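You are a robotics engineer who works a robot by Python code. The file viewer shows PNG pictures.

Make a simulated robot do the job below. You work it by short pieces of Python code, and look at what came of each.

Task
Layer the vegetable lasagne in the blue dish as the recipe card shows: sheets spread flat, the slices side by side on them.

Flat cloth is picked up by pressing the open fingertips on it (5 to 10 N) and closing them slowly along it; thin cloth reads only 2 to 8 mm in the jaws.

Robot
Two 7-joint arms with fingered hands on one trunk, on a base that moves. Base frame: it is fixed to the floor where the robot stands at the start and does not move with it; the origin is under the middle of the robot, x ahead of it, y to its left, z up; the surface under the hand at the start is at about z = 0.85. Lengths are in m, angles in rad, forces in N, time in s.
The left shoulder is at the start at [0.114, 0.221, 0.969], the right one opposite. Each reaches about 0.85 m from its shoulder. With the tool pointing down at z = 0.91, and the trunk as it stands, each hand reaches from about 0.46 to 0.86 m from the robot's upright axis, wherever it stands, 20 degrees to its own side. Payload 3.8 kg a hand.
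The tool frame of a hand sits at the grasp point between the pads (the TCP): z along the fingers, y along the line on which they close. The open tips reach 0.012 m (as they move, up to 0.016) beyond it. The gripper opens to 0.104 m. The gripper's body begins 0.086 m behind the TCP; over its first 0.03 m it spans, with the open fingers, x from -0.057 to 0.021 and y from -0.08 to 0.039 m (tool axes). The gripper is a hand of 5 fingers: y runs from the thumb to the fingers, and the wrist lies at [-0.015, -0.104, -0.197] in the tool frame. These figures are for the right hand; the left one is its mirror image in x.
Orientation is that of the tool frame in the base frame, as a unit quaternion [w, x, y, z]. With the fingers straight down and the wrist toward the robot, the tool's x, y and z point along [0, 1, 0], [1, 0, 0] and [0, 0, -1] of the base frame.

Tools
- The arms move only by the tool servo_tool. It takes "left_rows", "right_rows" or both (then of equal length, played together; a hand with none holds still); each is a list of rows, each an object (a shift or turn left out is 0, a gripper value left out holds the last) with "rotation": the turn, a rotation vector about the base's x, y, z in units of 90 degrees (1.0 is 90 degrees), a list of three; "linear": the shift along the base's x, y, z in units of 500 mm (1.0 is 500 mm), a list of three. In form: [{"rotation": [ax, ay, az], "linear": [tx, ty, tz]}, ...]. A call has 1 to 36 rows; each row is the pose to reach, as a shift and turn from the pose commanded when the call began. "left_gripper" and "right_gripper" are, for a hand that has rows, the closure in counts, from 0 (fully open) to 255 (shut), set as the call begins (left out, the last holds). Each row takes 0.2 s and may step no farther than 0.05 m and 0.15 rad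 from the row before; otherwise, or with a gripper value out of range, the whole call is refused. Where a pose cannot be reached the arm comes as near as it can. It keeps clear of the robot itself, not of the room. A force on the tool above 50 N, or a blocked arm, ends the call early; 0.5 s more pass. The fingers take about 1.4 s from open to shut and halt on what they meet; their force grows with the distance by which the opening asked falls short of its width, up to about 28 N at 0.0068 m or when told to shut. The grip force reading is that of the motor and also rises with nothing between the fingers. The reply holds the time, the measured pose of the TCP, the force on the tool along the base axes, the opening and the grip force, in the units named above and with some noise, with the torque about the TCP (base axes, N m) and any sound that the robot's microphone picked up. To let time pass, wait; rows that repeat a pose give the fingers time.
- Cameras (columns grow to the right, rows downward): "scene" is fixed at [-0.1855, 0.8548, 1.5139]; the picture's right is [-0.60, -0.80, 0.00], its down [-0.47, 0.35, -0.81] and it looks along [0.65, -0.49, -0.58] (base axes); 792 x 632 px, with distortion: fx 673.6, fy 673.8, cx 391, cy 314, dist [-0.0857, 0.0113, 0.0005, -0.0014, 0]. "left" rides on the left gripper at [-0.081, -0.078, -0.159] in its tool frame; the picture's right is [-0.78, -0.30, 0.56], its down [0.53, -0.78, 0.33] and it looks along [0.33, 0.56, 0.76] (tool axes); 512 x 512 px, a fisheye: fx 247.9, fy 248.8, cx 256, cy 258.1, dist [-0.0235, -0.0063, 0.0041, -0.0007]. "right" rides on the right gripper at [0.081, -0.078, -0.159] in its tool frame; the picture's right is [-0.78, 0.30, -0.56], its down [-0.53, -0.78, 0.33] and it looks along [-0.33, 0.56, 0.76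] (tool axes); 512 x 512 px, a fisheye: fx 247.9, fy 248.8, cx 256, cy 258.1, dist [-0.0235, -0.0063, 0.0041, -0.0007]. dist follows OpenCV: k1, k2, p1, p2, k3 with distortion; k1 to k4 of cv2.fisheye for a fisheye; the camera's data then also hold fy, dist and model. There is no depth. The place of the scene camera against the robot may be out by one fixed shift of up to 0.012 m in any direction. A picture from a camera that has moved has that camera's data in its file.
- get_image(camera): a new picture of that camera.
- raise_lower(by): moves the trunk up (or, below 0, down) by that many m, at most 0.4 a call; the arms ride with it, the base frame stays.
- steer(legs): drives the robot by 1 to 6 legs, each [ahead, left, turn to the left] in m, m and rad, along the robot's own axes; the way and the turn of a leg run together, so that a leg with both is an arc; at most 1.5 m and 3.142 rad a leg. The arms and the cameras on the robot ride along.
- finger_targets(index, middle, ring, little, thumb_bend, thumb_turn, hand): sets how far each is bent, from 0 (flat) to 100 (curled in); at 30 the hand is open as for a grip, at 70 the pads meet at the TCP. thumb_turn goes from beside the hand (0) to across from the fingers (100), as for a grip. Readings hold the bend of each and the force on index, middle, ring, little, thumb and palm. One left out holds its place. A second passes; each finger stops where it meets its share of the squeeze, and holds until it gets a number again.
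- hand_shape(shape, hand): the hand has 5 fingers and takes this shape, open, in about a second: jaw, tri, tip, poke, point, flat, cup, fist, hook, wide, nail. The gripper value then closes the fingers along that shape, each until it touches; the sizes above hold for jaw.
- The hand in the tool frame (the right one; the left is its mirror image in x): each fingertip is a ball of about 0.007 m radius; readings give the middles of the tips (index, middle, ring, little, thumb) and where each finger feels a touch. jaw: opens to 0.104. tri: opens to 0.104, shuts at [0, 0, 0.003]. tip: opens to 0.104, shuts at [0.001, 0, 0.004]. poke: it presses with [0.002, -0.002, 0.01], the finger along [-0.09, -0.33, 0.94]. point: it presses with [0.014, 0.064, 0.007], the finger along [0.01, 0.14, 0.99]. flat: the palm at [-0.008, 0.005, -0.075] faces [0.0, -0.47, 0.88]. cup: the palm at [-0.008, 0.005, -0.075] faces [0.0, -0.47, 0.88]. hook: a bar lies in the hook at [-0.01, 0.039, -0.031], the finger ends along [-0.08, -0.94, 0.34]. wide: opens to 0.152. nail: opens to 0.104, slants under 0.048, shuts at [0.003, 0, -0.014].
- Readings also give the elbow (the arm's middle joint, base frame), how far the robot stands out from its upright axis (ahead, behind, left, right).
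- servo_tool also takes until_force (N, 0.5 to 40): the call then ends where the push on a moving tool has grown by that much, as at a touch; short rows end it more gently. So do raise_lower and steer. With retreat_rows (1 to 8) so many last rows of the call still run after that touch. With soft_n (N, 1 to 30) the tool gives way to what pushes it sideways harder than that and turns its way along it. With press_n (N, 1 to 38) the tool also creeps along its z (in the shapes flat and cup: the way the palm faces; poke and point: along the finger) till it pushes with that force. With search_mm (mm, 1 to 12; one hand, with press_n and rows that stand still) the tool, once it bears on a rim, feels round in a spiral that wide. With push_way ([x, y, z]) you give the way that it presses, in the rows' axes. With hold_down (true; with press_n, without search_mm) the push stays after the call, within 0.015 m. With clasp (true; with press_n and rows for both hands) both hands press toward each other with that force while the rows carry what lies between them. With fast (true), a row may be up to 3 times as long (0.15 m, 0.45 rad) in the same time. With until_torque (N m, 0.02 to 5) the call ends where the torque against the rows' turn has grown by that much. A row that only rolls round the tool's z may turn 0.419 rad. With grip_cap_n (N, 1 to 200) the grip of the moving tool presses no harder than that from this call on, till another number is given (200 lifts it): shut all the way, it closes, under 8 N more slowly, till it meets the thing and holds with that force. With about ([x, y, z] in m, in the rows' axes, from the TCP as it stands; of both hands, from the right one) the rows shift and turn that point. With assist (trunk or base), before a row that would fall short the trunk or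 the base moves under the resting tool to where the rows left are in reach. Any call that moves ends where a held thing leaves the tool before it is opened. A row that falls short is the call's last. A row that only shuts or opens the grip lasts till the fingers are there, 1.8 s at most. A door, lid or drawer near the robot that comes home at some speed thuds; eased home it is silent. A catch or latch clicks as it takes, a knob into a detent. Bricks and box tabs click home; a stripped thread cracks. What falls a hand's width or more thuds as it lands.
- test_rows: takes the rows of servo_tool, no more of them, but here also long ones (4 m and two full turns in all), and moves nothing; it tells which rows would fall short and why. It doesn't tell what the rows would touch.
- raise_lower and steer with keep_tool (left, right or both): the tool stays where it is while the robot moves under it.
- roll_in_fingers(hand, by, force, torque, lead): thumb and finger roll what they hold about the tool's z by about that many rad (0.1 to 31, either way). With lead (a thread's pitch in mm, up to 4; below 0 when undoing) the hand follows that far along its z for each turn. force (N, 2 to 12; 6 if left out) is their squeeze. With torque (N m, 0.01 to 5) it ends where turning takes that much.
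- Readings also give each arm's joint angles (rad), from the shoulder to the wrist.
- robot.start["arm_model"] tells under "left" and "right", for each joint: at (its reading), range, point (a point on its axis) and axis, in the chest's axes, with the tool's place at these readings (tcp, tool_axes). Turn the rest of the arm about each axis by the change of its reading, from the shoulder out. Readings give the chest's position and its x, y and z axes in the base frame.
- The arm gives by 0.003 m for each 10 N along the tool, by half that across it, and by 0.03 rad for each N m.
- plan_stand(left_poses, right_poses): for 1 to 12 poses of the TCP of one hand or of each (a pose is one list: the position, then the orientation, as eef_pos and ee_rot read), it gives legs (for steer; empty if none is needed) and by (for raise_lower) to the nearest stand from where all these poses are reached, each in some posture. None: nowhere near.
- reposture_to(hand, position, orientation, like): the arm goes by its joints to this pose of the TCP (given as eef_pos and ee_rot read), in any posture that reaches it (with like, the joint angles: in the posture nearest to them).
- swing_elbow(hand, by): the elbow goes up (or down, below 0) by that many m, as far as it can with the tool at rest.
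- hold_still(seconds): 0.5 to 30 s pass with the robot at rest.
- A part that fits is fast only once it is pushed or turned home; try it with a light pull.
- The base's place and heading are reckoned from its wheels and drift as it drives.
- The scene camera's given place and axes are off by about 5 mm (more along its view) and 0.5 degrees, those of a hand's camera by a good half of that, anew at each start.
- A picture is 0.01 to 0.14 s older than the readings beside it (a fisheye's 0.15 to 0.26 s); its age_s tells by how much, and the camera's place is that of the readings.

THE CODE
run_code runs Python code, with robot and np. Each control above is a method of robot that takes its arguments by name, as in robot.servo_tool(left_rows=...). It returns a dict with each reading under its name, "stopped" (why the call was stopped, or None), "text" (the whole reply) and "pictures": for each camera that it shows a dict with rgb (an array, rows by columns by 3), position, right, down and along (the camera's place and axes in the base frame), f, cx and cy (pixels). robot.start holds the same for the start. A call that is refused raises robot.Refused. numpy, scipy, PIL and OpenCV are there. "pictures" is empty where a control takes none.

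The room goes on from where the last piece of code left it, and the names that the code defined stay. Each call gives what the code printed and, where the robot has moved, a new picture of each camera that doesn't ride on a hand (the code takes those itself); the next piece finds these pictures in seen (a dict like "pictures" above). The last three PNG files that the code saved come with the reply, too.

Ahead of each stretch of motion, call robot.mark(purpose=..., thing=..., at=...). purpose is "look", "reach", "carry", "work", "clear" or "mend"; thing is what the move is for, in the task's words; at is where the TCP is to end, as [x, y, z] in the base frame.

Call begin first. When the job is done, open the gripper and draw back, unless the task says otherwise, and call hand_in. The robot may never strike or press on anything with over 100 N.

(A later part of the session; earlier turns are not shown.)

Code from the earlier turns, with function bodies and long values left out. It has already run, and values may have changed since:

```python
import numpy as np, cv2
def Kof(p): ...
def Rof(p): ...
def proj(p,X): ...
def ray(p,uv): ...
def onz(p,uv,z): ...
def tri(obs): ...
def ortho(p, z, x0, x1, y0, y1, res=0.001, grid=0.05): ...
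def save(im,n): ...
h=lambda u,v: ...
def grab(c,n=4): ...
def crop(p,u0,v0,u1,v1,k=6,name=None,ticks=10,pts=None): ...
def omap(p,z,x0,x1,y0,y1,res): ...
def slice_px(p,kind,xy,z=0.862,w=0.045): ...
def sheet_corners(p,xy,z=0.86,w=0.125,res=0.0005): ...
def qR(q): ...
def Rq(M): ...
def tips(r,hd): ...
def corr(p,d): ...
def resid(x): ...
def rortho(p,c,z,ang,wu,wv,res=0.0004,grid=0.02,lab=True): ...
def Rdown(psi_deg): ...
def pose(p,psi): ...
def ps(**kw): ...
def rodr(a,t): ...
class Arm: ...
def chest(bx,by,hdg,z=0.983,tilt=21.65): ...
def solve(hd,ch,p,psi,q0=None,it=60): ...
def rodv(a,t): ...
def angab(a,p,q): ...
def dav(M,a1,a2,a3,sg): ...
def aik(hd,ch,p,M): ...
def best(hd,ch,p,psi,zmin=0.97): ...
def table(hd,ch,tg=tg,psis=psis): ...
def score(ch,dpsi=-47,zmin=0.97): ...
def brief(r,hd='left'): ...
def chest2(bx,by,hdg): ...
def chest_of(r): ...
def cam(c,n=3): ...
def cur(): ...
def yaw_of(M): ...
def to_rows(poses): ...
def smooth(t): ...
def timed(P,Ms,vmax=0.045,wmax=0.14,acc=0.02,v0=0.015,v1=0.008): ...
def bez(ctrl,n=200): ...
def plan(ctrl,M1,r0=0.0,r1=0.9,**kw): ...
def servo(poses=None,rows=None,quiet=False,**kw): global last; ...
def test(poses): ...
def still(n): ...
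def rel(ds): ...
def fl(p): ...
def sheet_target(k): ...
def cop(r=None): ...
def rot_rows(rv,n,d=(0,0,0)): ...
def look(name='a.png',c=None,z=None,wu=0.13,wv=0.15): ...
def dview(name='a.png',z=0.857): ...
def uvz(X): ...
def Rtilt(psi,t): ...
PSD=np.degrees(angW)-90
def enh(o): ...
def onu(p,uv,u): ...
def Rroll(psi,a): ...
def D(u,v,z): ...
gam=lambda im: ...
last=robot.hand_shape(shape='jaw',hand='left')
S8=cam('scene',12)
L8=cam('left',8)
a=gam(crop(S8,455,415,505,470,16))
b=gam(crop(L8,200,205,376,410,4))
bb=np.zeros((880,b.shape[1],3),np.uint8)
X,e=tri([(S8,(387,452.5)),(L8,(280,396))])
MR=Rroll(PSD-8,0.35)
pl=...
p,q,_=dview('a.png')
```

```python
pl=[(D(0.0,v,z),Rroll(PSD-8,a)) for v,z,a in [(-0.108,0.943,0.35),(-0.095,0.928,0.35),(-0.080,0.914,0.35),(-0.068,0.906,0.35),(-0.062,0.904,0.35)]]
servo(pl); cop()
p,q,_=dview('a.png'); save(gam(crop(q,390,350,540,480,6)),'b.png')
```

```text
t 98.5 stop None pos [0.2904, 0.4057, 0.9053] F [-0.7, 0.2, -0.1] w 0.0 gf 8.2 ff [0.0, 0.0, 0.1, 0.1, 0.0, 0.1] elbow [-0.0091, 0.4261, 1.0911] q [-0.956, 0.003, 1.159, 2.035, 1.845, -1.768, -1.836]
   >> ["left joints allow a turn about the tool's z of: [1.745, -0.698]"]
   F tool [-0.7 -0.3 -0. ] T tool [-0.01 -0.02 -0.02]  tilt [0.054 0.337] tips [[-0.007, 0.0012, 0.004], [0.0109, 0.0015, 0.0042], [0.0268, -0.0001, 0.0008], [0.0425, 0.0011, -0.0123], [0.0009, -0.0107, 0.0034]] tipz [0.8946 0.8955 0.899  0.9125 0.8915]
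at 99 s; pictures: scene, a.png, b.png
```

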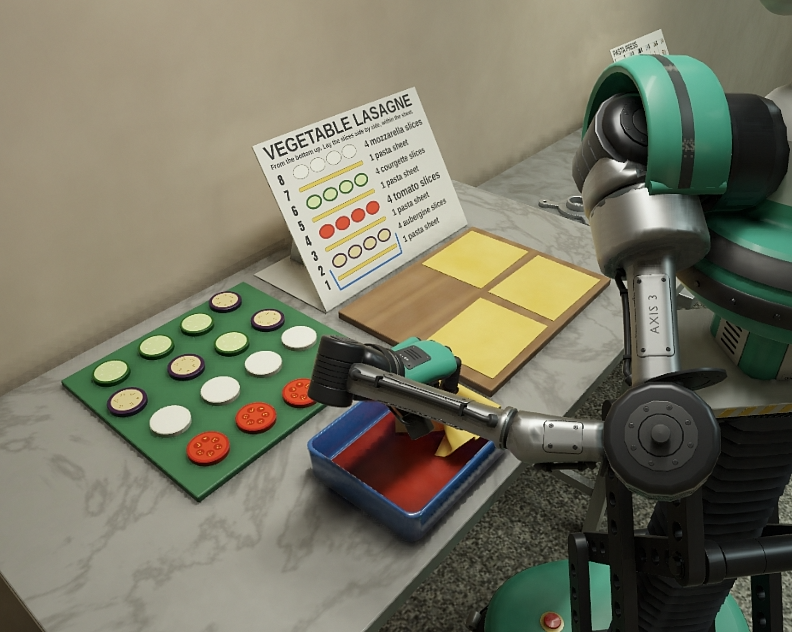

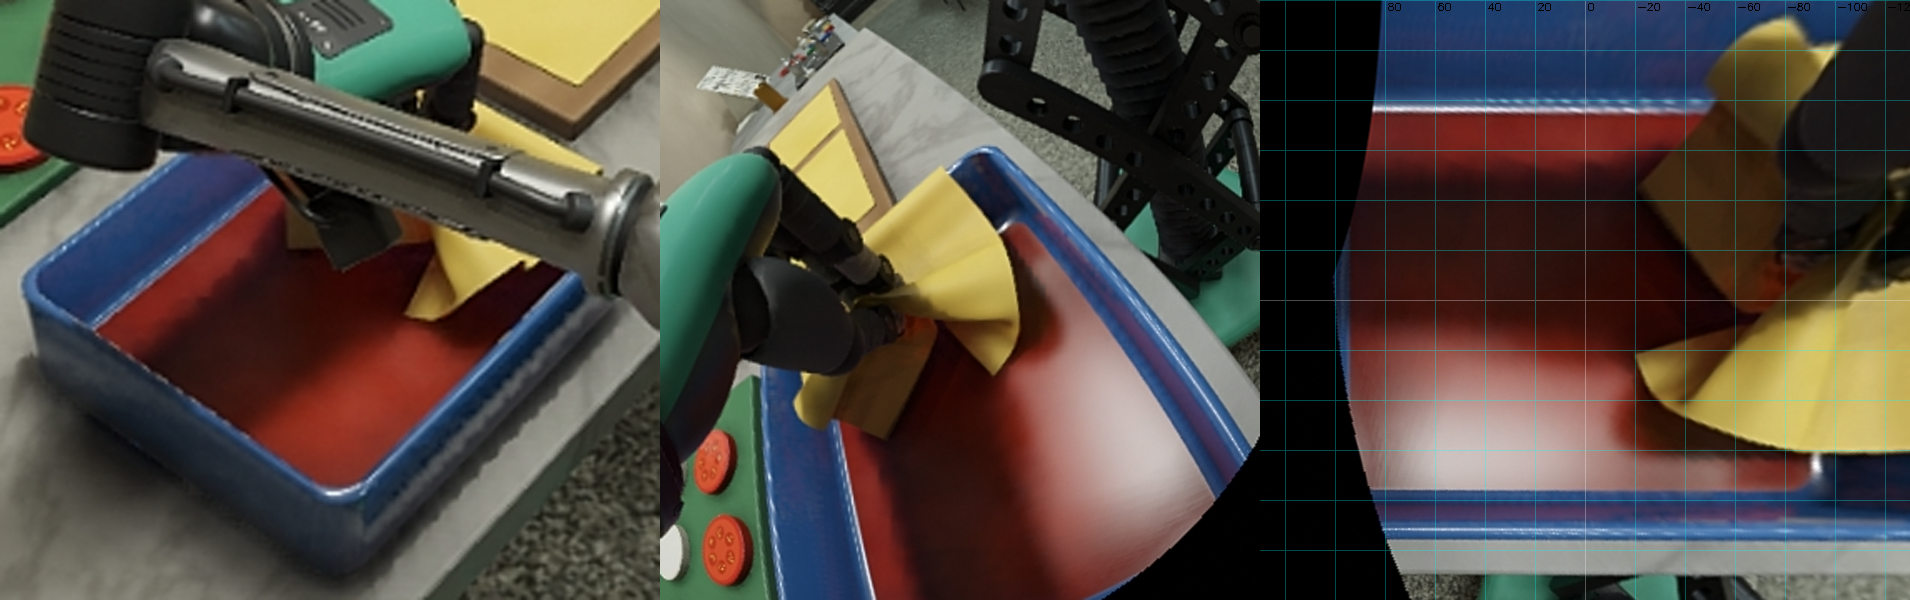

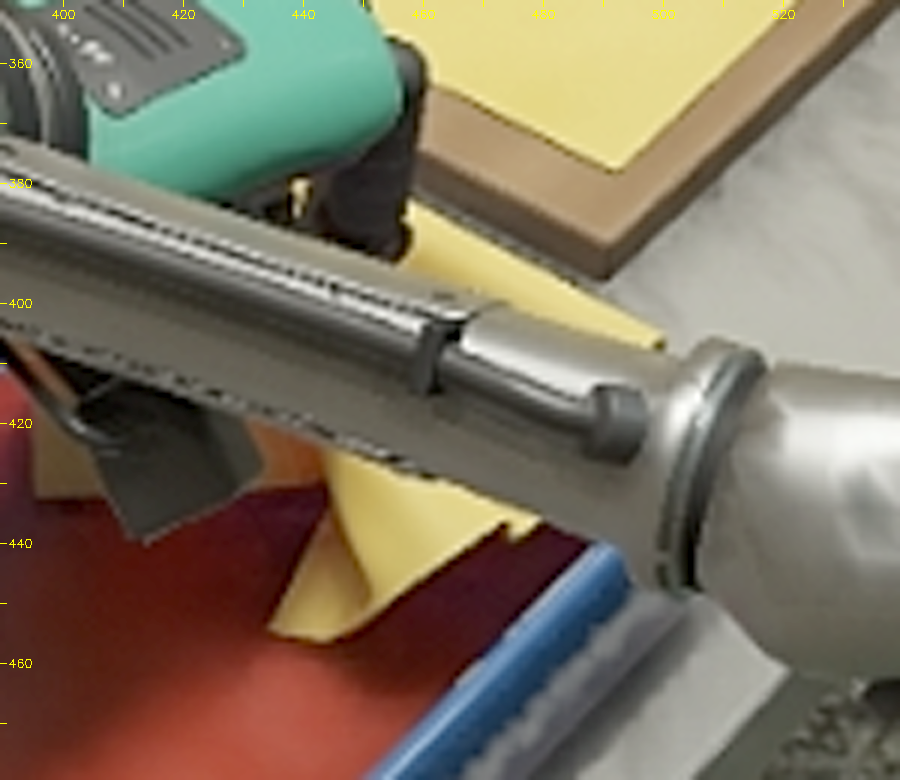

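```python
pl=[(D(-0.002,v,z),Rroll(PSD-6,a)) for v,z,a in [(-0.050,0.902,0.35),(-0.028,0.900,0.35),(-0.002,0.898,0.3),(0.018,0.897,0.2),(0.028,0.897,0.08),(0.032,0.897,0.0)]]
servo(pl); cop()
p,q,_=dview('a.png'); save(gam(crop(q,340,380,510,510,6)),'b.png')
```

```text
t 101.0 stop None pos [0.2684, 0.4974, 0.8972] F [-0.2, 0.5, 0.0] w 0.0 gf 8.2 ff [0.1, 0.0, 0.0, 0.0, 0.1, 0.1] elbow [-0.016, 0.446, 1.1279] q [-1.068, 0.047, 1.251, 2.016, 1.648, -1.714, -1.841]
   >> ["left joints allow a turn about the tool's z of: [1.222, -0.873]"]
   F tool [-0.1 -0.5  0. ] T tool [-0.04  0.    0.02]  tilt [ 0.    -0.002] tips [[-0.007, 0.0012, 0.004], [0.0109, 0.0015, 0.0042], [0.0268, -0.0001, 0.0008], [0.0425, 0.0011, -0.0123], [0.0009, -0.0107, 0.0034]] tipz [0.8862 0.886  0.8894 0.9025 0.8868]
at 101 s; pictures: scene, a.png, b.png
```

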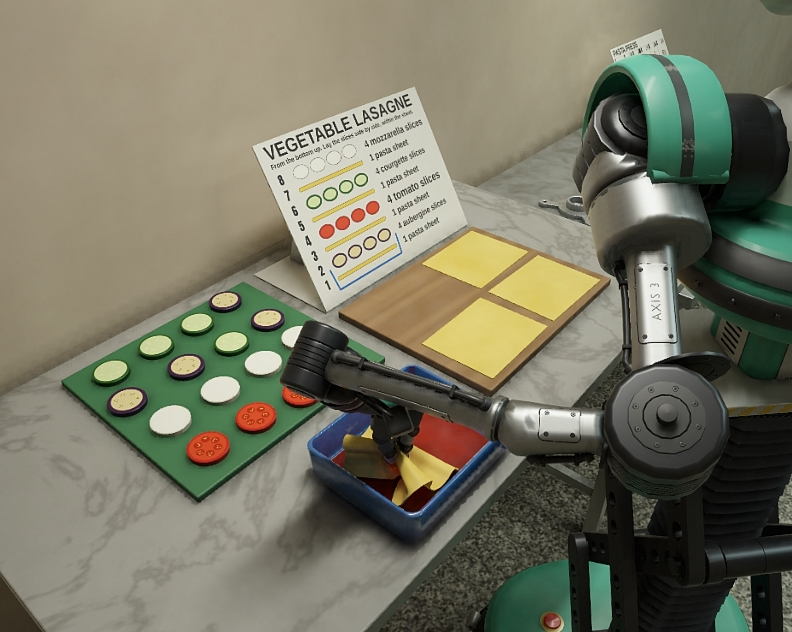

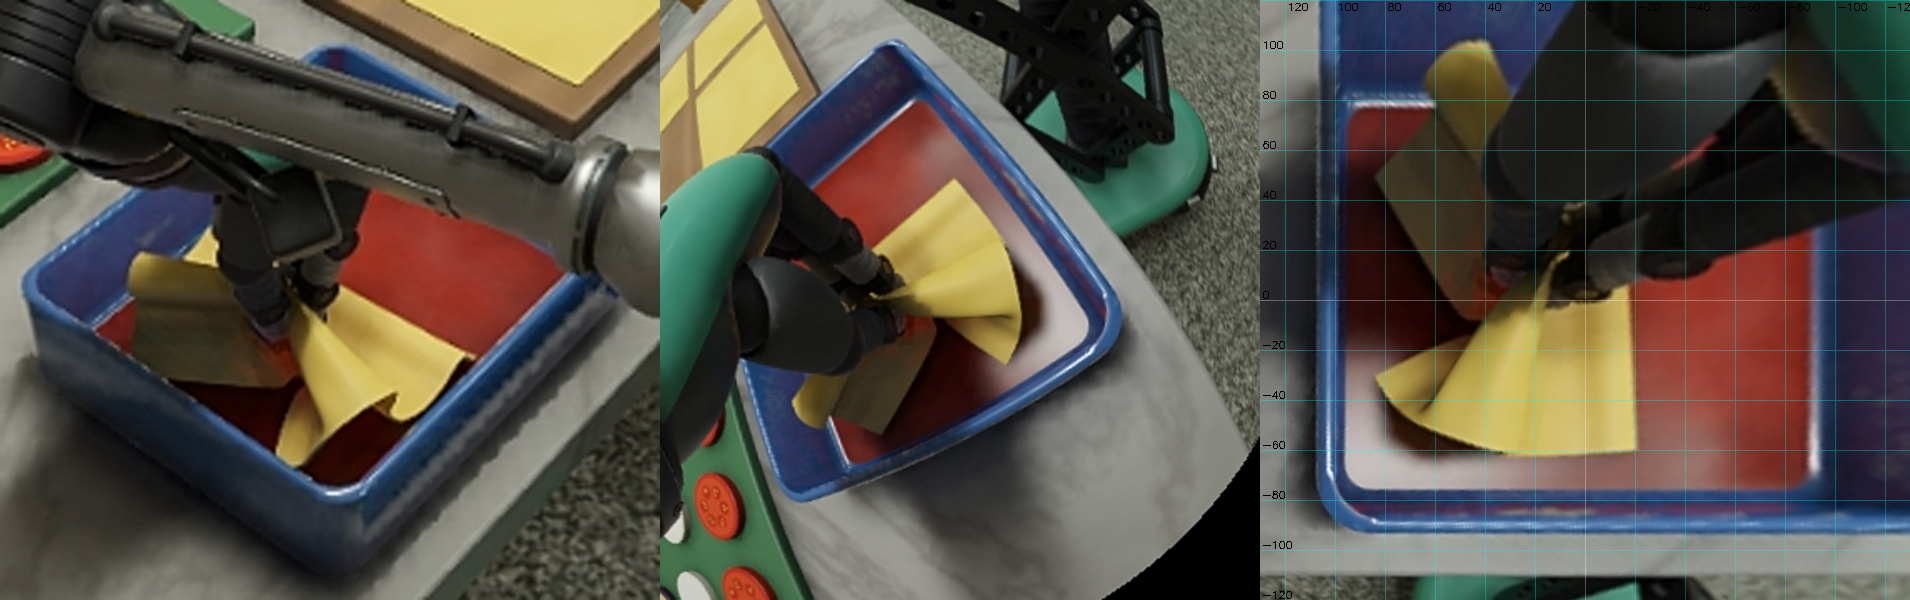

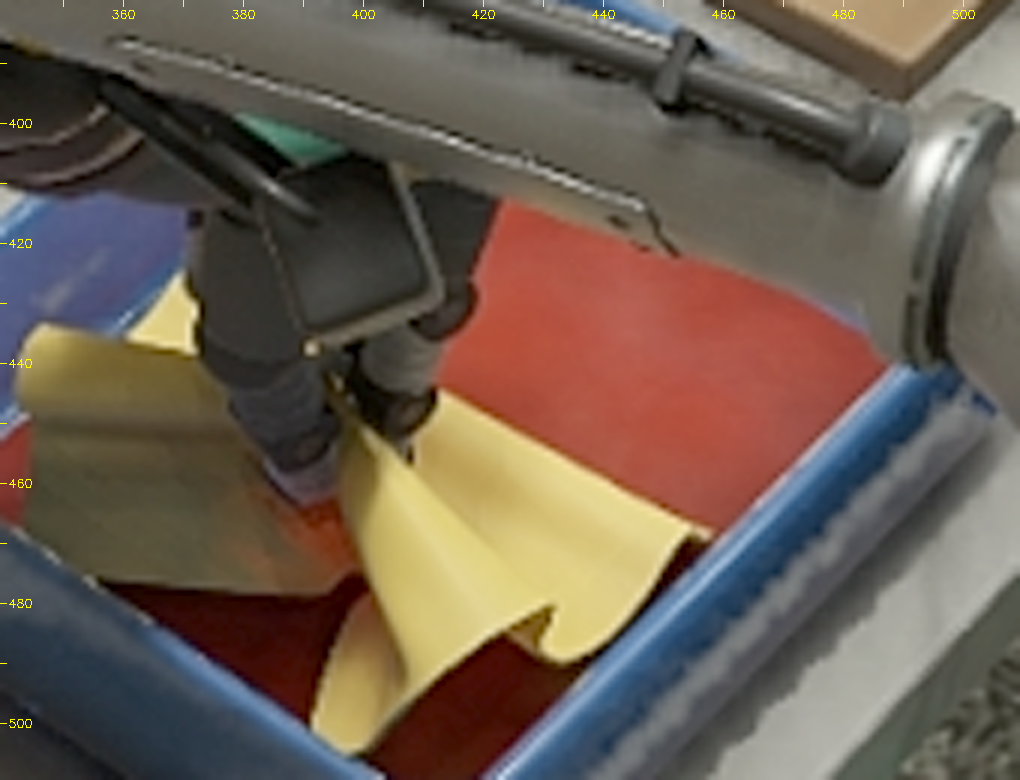

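```python
S9=cam('scene',12); L9=cam('left',8)
a=gam(crop(S9,420,450,470,500,16)); b=gam(crop(L9,205,215,365,405,4)); bb=np.zeros((800,b.shape[1],3),np.uint8); bb[:b.shape[0]]=b
save(np.hstack([a,bb]),'a.png')
X,e=tri([(S9,(454.5,468)),(L9,(306.5,237))]); print('knee',uvz(X),e); print('edge',onu(S9,(458,469),uvz(X)[0,0]))
```

```text
knee [[-0.0607 -0.0127  0.8684]] [0.0004 0.0004]
edge [-0.0607 -0.0217  0.8592]
at 102 s; pictures: a.png
```

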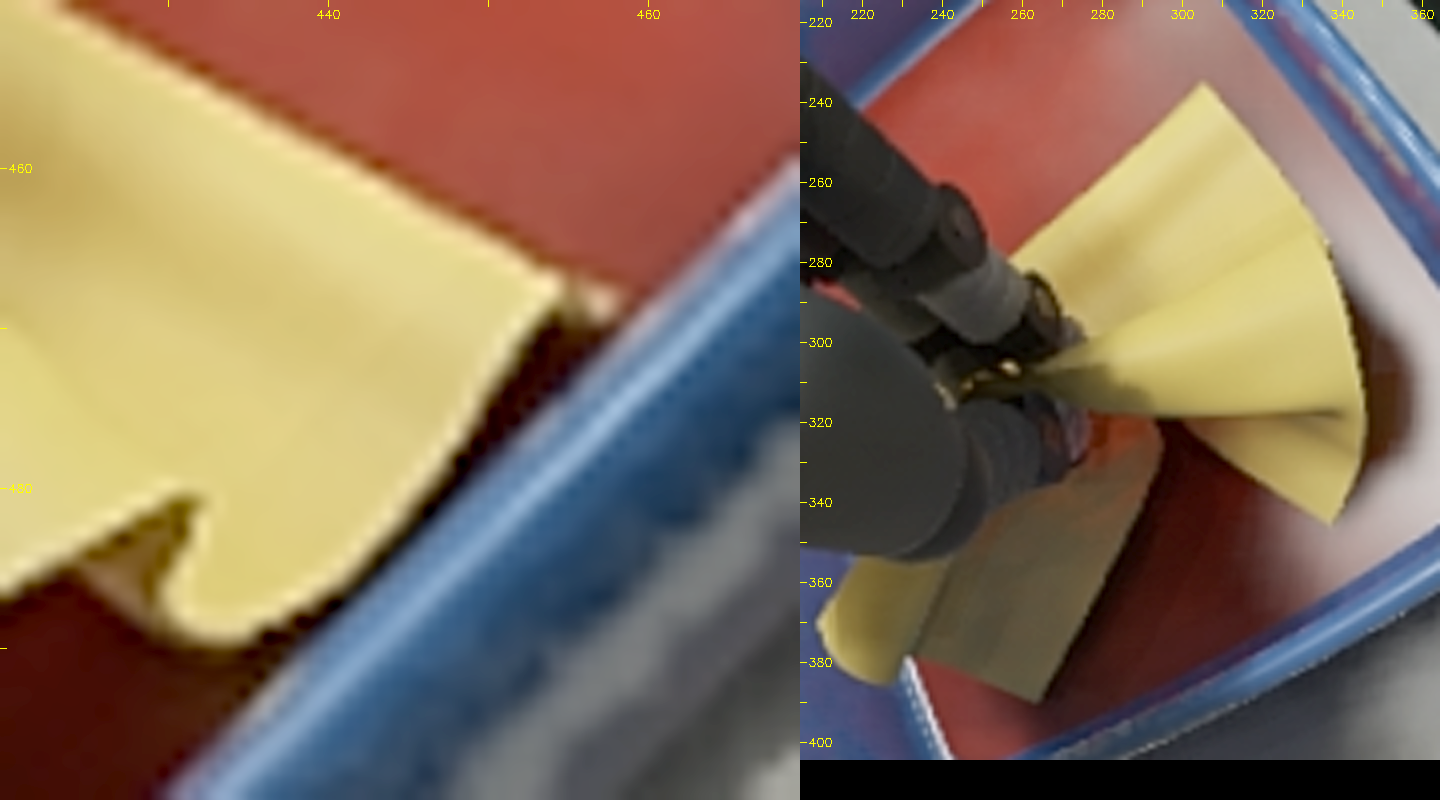

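```python
pl=[(D(-0.002,v,z),Rroll(PSD-5,a)) for v,z,a in [(0.034,0.898,-0.12),(0.036,0.898,-0.25),(0.033,0.895,-0.35),(0.024,0.889,-0.35),(0.014,0.884,-0.3),(0.006,0.880,-0.2),(0.002,0.877,-0.08),(0.001,0.875,0.0)]]
test(pl)
servo(pl); cop()
p,q,_=dview('a.png'); save(gam(crop(q,340,380,510,510,6)),'b.png')
```

```text
8 every row is in reach
left fingertips at the last pose, as now bent (base frame): [[0.27, 0.465, 0.871], [0.287, 0.468, 0.871], [0.303, 0.472, 0.874], [0.318, 0.473, 0.887], [0.276, 0.479, 0.871]]
t 103.6 stop None pos [0.2763, 0.4678, 0.8727] F [0.1, 1.1, 0.2] w 0.0 gf 7.5 ff [0.0, 0.0, 0.1, 0.1, 0.0, 0.1] elbow [-0.0148, 0.4217, 1.0965] q [-0.965, -0.009, 1.201, 2.058, 1.532, -1.721, -1.806]
   >> ["left joints allow a turn about the tool's z of: [1.92, -0.698]"]
   F tool [ 0.2 -1.1 -0.2] T tool [0.02 0.   0.02]  tilt [-0.002  0.004] tips [[-0.007, 0.0012, 0.004], [0.0109, 0.0015, 0.0042], [0.0268, -0.0001, 0.0008], [0.0425, 0.0011, -0.0123], [0.0009, -0.0107, 0.0034]] tipz [0.8617 0.8615 0.8648 0.8779 0.8623]
at 104 s; pictures: scene, a.png, b.png
```

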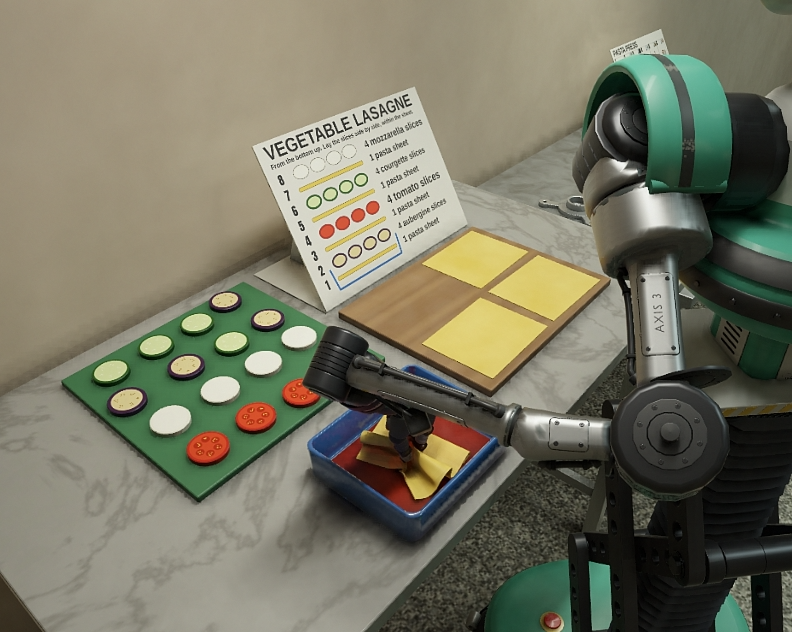

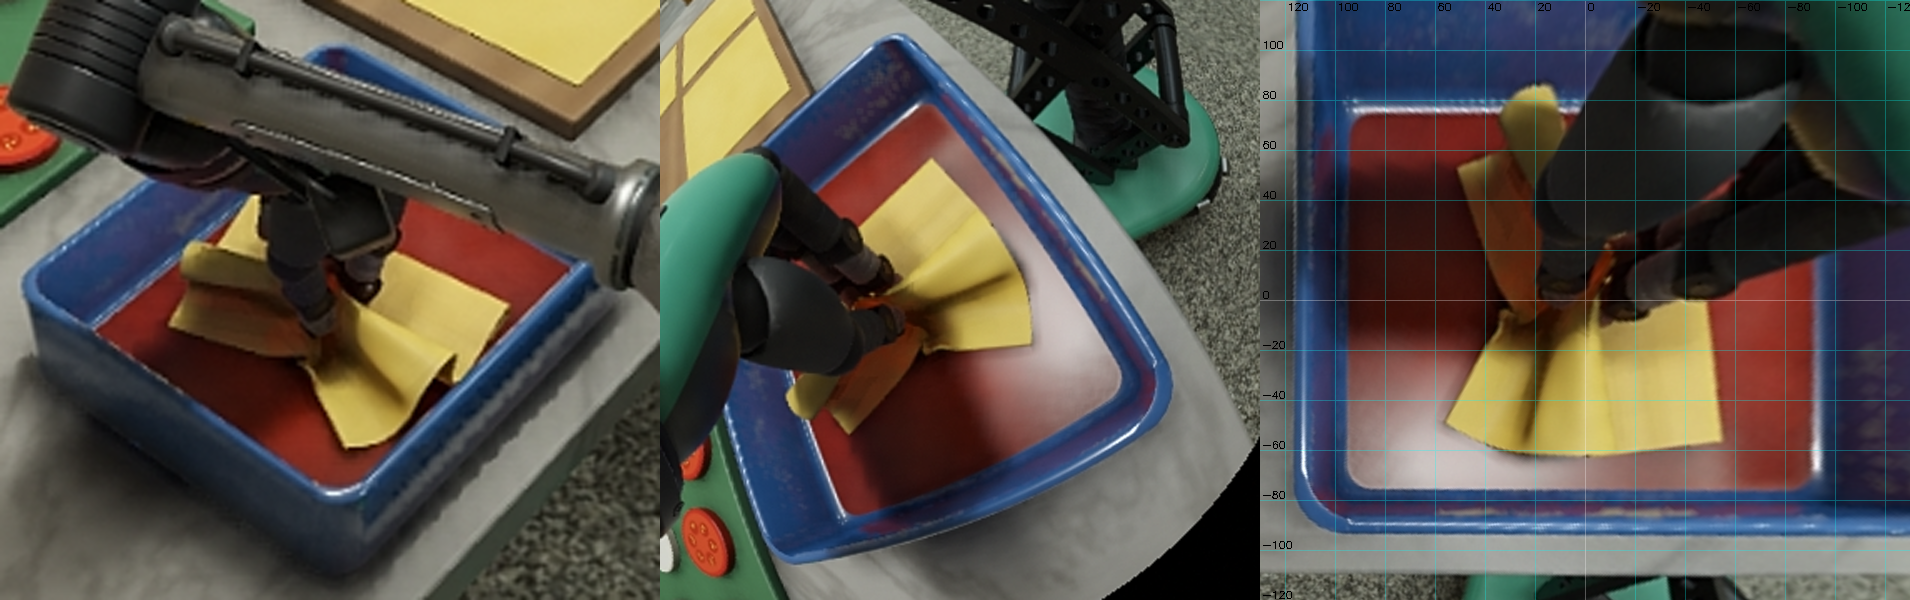

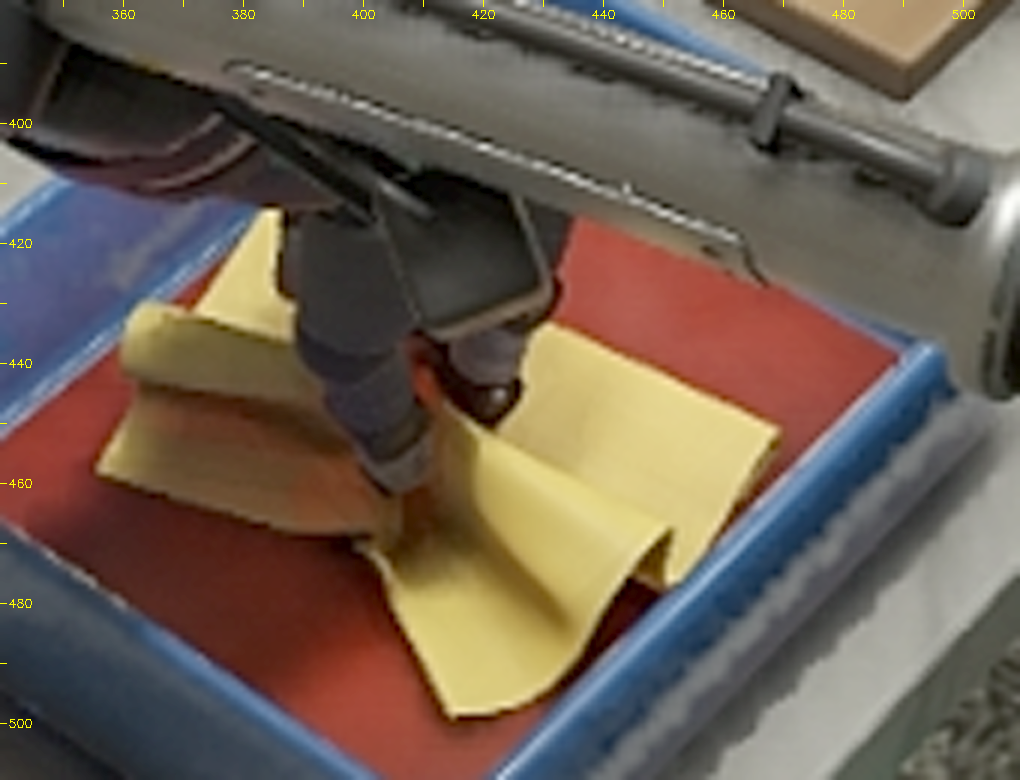

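```python
pl=plan([D(0.0,0.005,0.96),D(0.0,-0.03,1.02),D(0.0,-0.116,1.02),D(0.0,-0.116,0.99),D(0.0,-0.116,0.953)],MR,r0=0.1,r1=0.6,vmax=0.035,acc=0.01,v0=0.008)
print([uvz(p_)[0].round(3).tolist() for p_,M_ in pl])
servo(pl); 
p,q,i1=dview(None)
pl=[(D(-0.002,v,z),Rroll(PSD-7,a)) for v,z,a in [(-0.108,0.943,0.35),(-0.095,0.928,0.35),(-0.080,0.914,0.35),(-0.064,0.905,0.35),(-0.044,0.901,0.35),(-0.022,0.899,0.3),(-0.008,0.898,0.17),(-0.003,0.898,0.03)]]
servo(pl); cop()
p,q,i2=dview(None); save(np.vstack([i1,i2]),'a.png'); save(gam(crop(q,360,380,510,510,7)),'b.png')
```

```text
[[-0.001, 0.001, 0.886], [-0.001, -0.0, 0.908], [-0.0, -0.008, 0.94], [-0.0, -0.024, 0.97], [-0.0, -0.05, 0.992], [-0.0, -0.078, 1.001], [-0.0, -0.102, 0.995], [-0.0, -0.114, 0.978], [-0.0, -0.116, 0.963], [0.0, -0.116, 0.953]]
t 106.2 stop None pos [0.3044, 0.3546, 0.955] F [0.2, 0.8, -0.5] w 0.0 gf 8.3 ff [0.0, 0.1, 0.1, 0.0, 0.1, 0.0] elbow [-0.0156, 0.4166, 1.0967] q [-0.963, -0.028, 1.175, 2.276, 1.885, -1.724, -1.623]
   >> ["left joints allow a turn about the tool's z of: [1.92, -0.524]"]
t 108.7 stop None pos [0.2747, 0.4626, 0.8978] F [0.2, -0.6, 1.0] w 0.0 gf 7.6 ff [0.0, 0.1, 0.1, 0.0, 0.0, 0.0] elbow [-0.0194, 0.4375, 1.1235] q [-1.073, 0.026, 1.197, 2.1, 1.66, -1.682, -1.803]
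   >> ["left joints allow a turn about the tool's z of: [1.396, -0.698]"]
   F tool [ 0.1  0.7 -1. ] T tool [-0.02 -0.02 -0.03] cop y 0.018 x -0.021 tilt [0.004 0.034] tips [[-0.007, 0.0012, 0.004], [0.0109, 0.0015, 0.0042], [0.0268, -0.0001, 0.0008], [0.0425, 0.0011, -0.0123], [0.0009, -0.0107, 0.0034]] tipz [0.8868 0.8867 0.8901 0.9033 0.887 ]
at 109 s; pictures: scene, a.png, b.png
```

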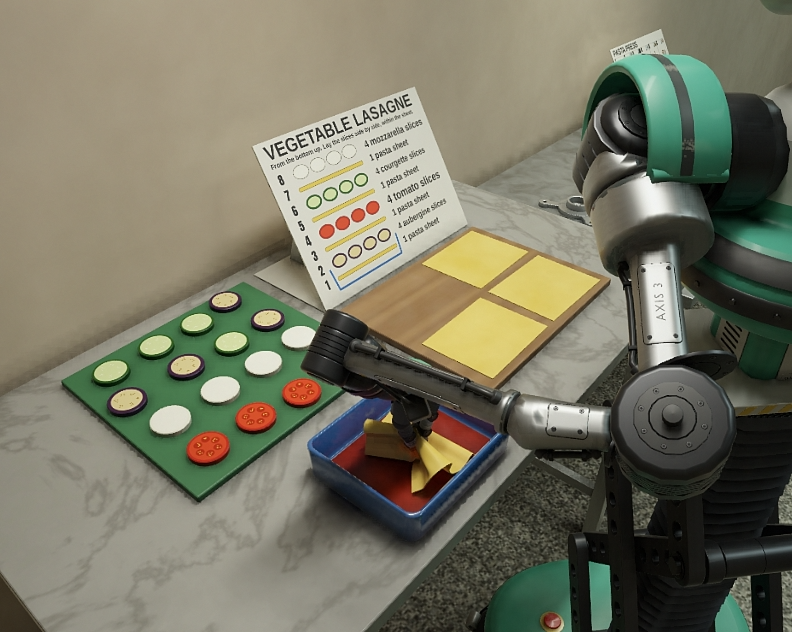

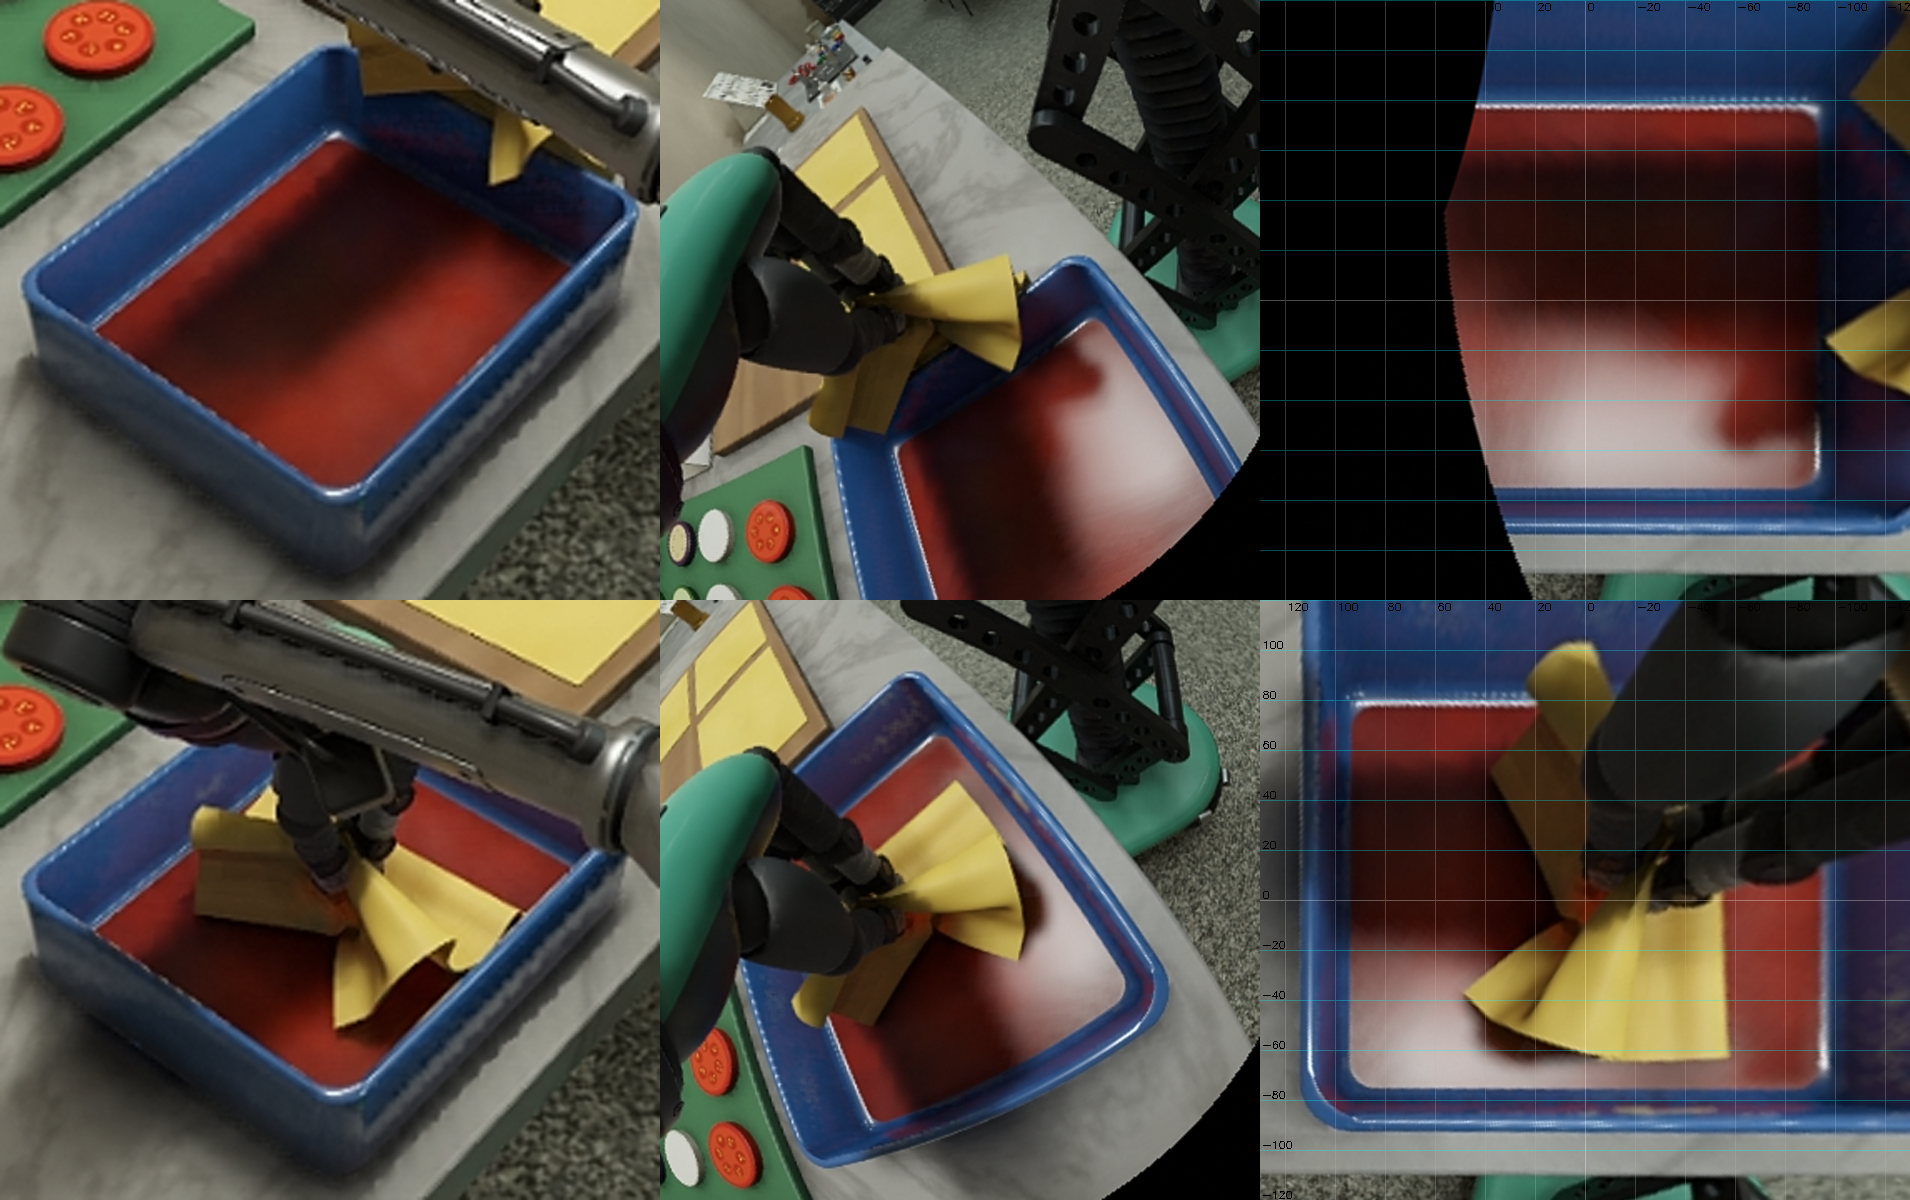

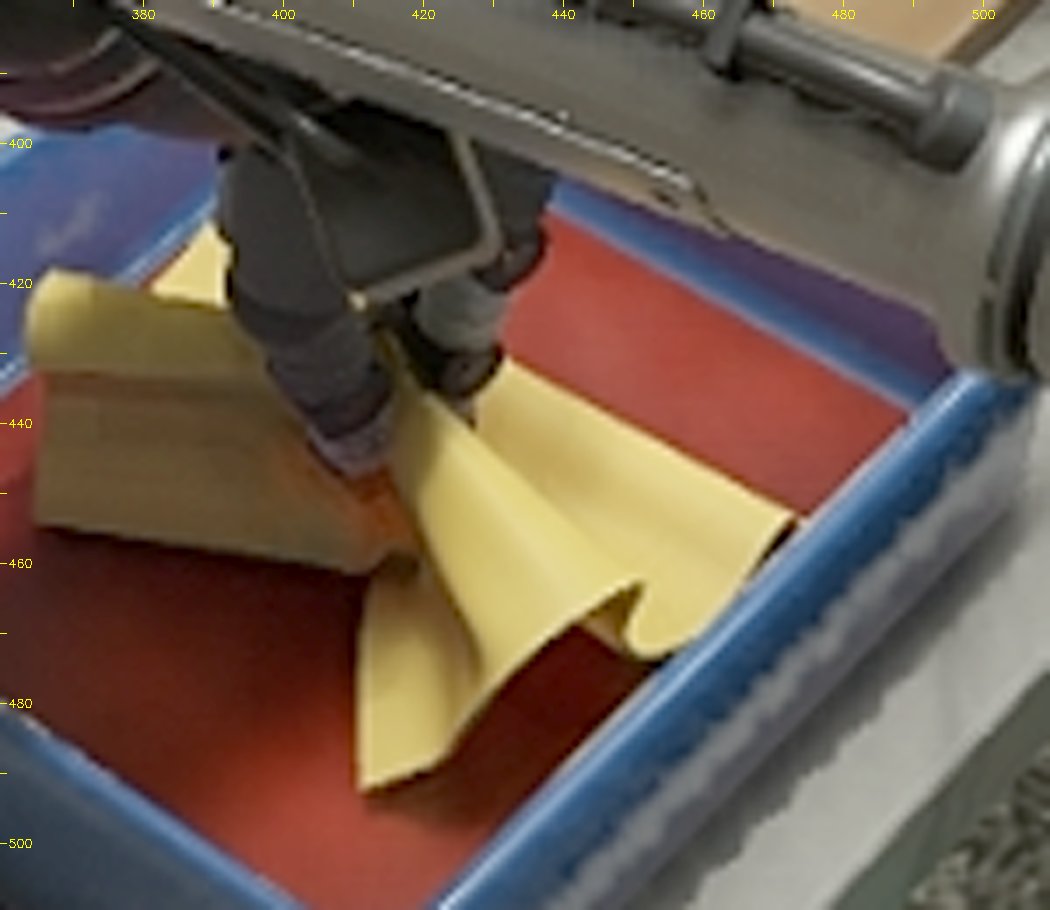

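```python
pl=[(D(-0.001,v,z),Rroll(PSD-5,a)) for v,z,a in [(-0.002,0.897,-0.1),(0.001,0.896,-0.22),(0.002,0.893,-0.33),(0.000,0.888,-0.35),(0.002,0.883,-0.33),(0.008,0.879,-0.25),(0.015,0.877,-0.12),(0.020,0.876,0.0)]]
servo(pl); cop()
p,q,_=dview('a.png'); save(gam(crop(q,340,380,510,510,6)),'b.png')
```

```text
t 111.0 stop None pos [0.273, 0.4879, 0.8753] F [-0.2, -0.3, -0.1] w 0.0 gf 8.2 ff [0.0, 0.1, 0.0, 0.0, 0.1, 0.0] elbow [-0.0126, 0.432, 1.1024] q [-0.993, 0.021, 1.22, 2.005, 1.567, -1.719, -1.841]
   >> ["left joints allow a turn about the tool's z of: [1.745, -0.698]"]
   F tool [-0.2  0.3  0.1] T tool [ 0.03 -0.01 -0.04]  tilt [-0.     0.004] tips [[-0.007, 0.0012, 0.004], [0.0109, 0.0015, 0.0042], [0.0268, -0.0001, 0.0008], [0.0425, 0.0011, -0.0123], [0.0009, -0.0107, 0.0034]] tipz [0.8643 0.8641 0.8675 0.8806 0.8649]
at 111 s; pictures: scene, a.png, b.png
```

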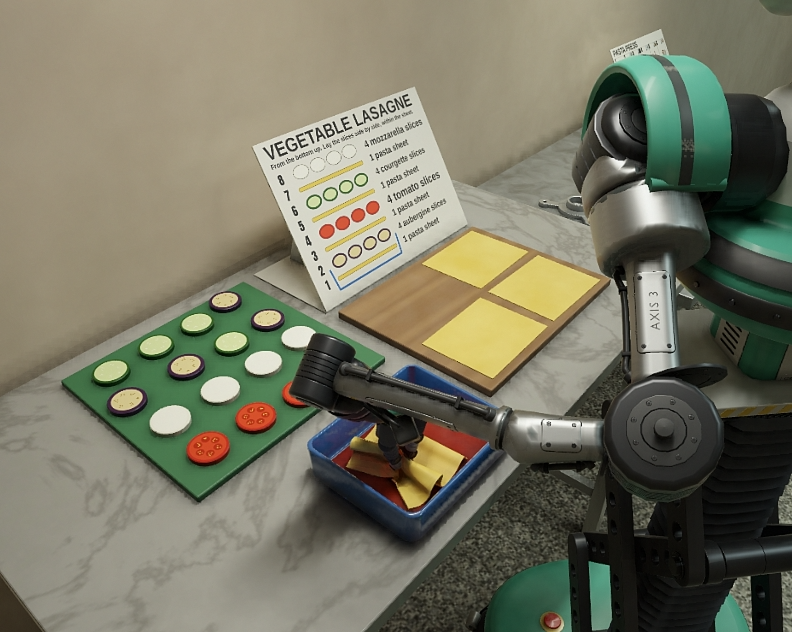

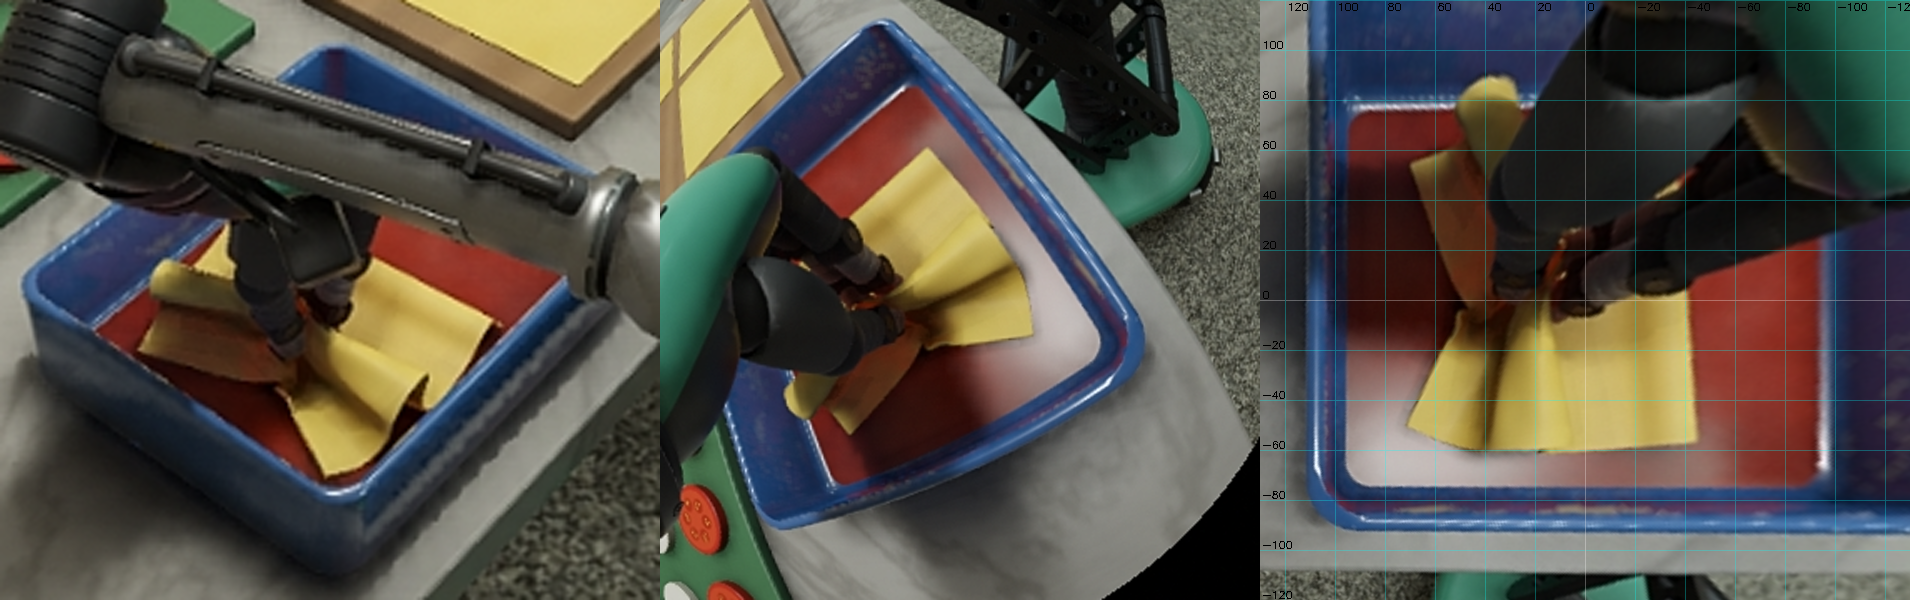

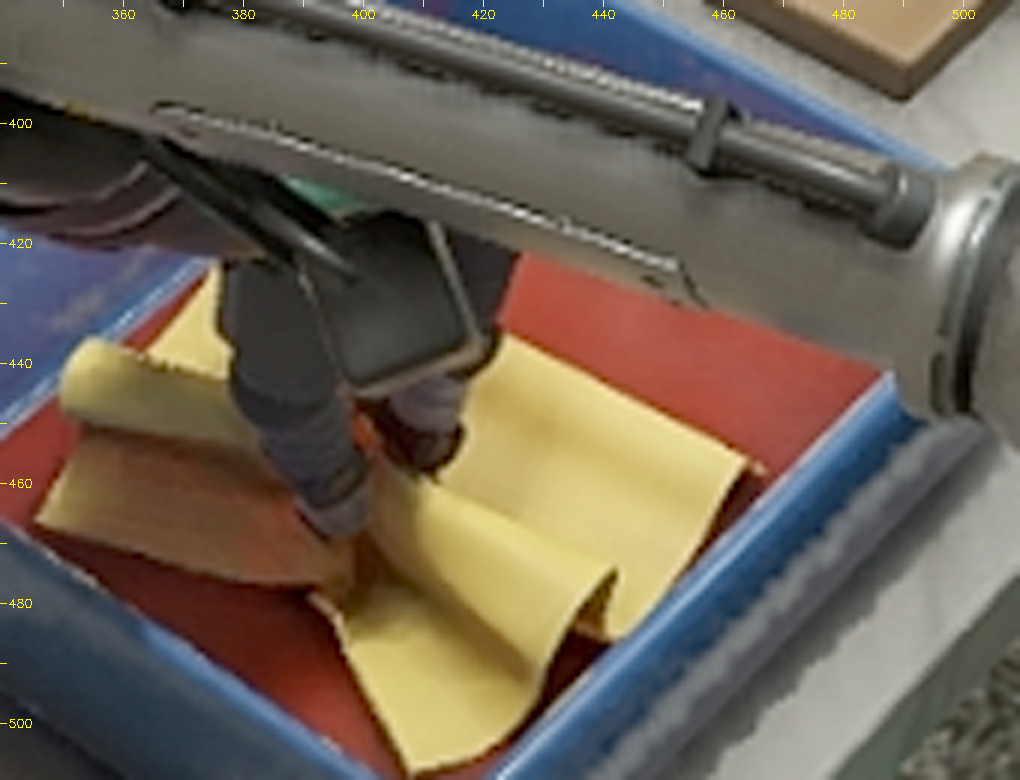

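```python
robot.mark(purpose='work',thing='pasta sheet',at=fl(D(0,0.04,0.873)))
servo([(D(-0.001,v,z),Rtilt(PSD-3,a)) for v,z,a in [(0.016,0.877,0.1),(0.009,0.878,0.2),(0.008,0.877,0.2)]],left_gripper=168); cop(); print(uvz(tips(last,'left')))
p,q,i1=dview('a.png'); save(gam(crop(q,340,380,510,510,6)),'b.png')
```

```text
t 112.1 stop None pos [0.2739, 0.4739, 0.877] F [0.8, -1.0, 0.3] w 0.0359 gf 0.0 ff [0.0, 0.1, 0.1, 0.0, 0.0, 0.0] elbow [-0.0039, 0.4283, 1.0969] q [-0.949, 0.03, 1.23, 1.894, 1.712, -1.785, -1.873]
   >> ["left joints allow a turn about the tool's z of: [1.571, -0.873]"]
   F tool [ 0.6  1.2 -0.1] T tool [-0.    0.   -0.02]  tilt [-0.002  0.194] tips [[-0.0062, 0.0246, 0.0039], [0.0102, 0.025, 0.0043], [0.0273, 0.0254, 0.0003], [0.0424, 0.0268, -0.0114], [0.0002, -0.0265, 0.0034]] tipz [0.8709 0.8706 0.8746 0.8863 0.8615]
[[-9.500e-03 -1.700e-02  8.779e-01]
 [ 6.900e-03 -1.830e-02  8.776e-01]
 [ 2.400e-02 -1.890e-02  8.816e-01]
 [ 3.910e-02 -1.880e-02  8.933e-01]
 [-4.000e-04  3.280e-02  8.685e-01]]
at 112 s; pictures: scene, a.png, b.png
```

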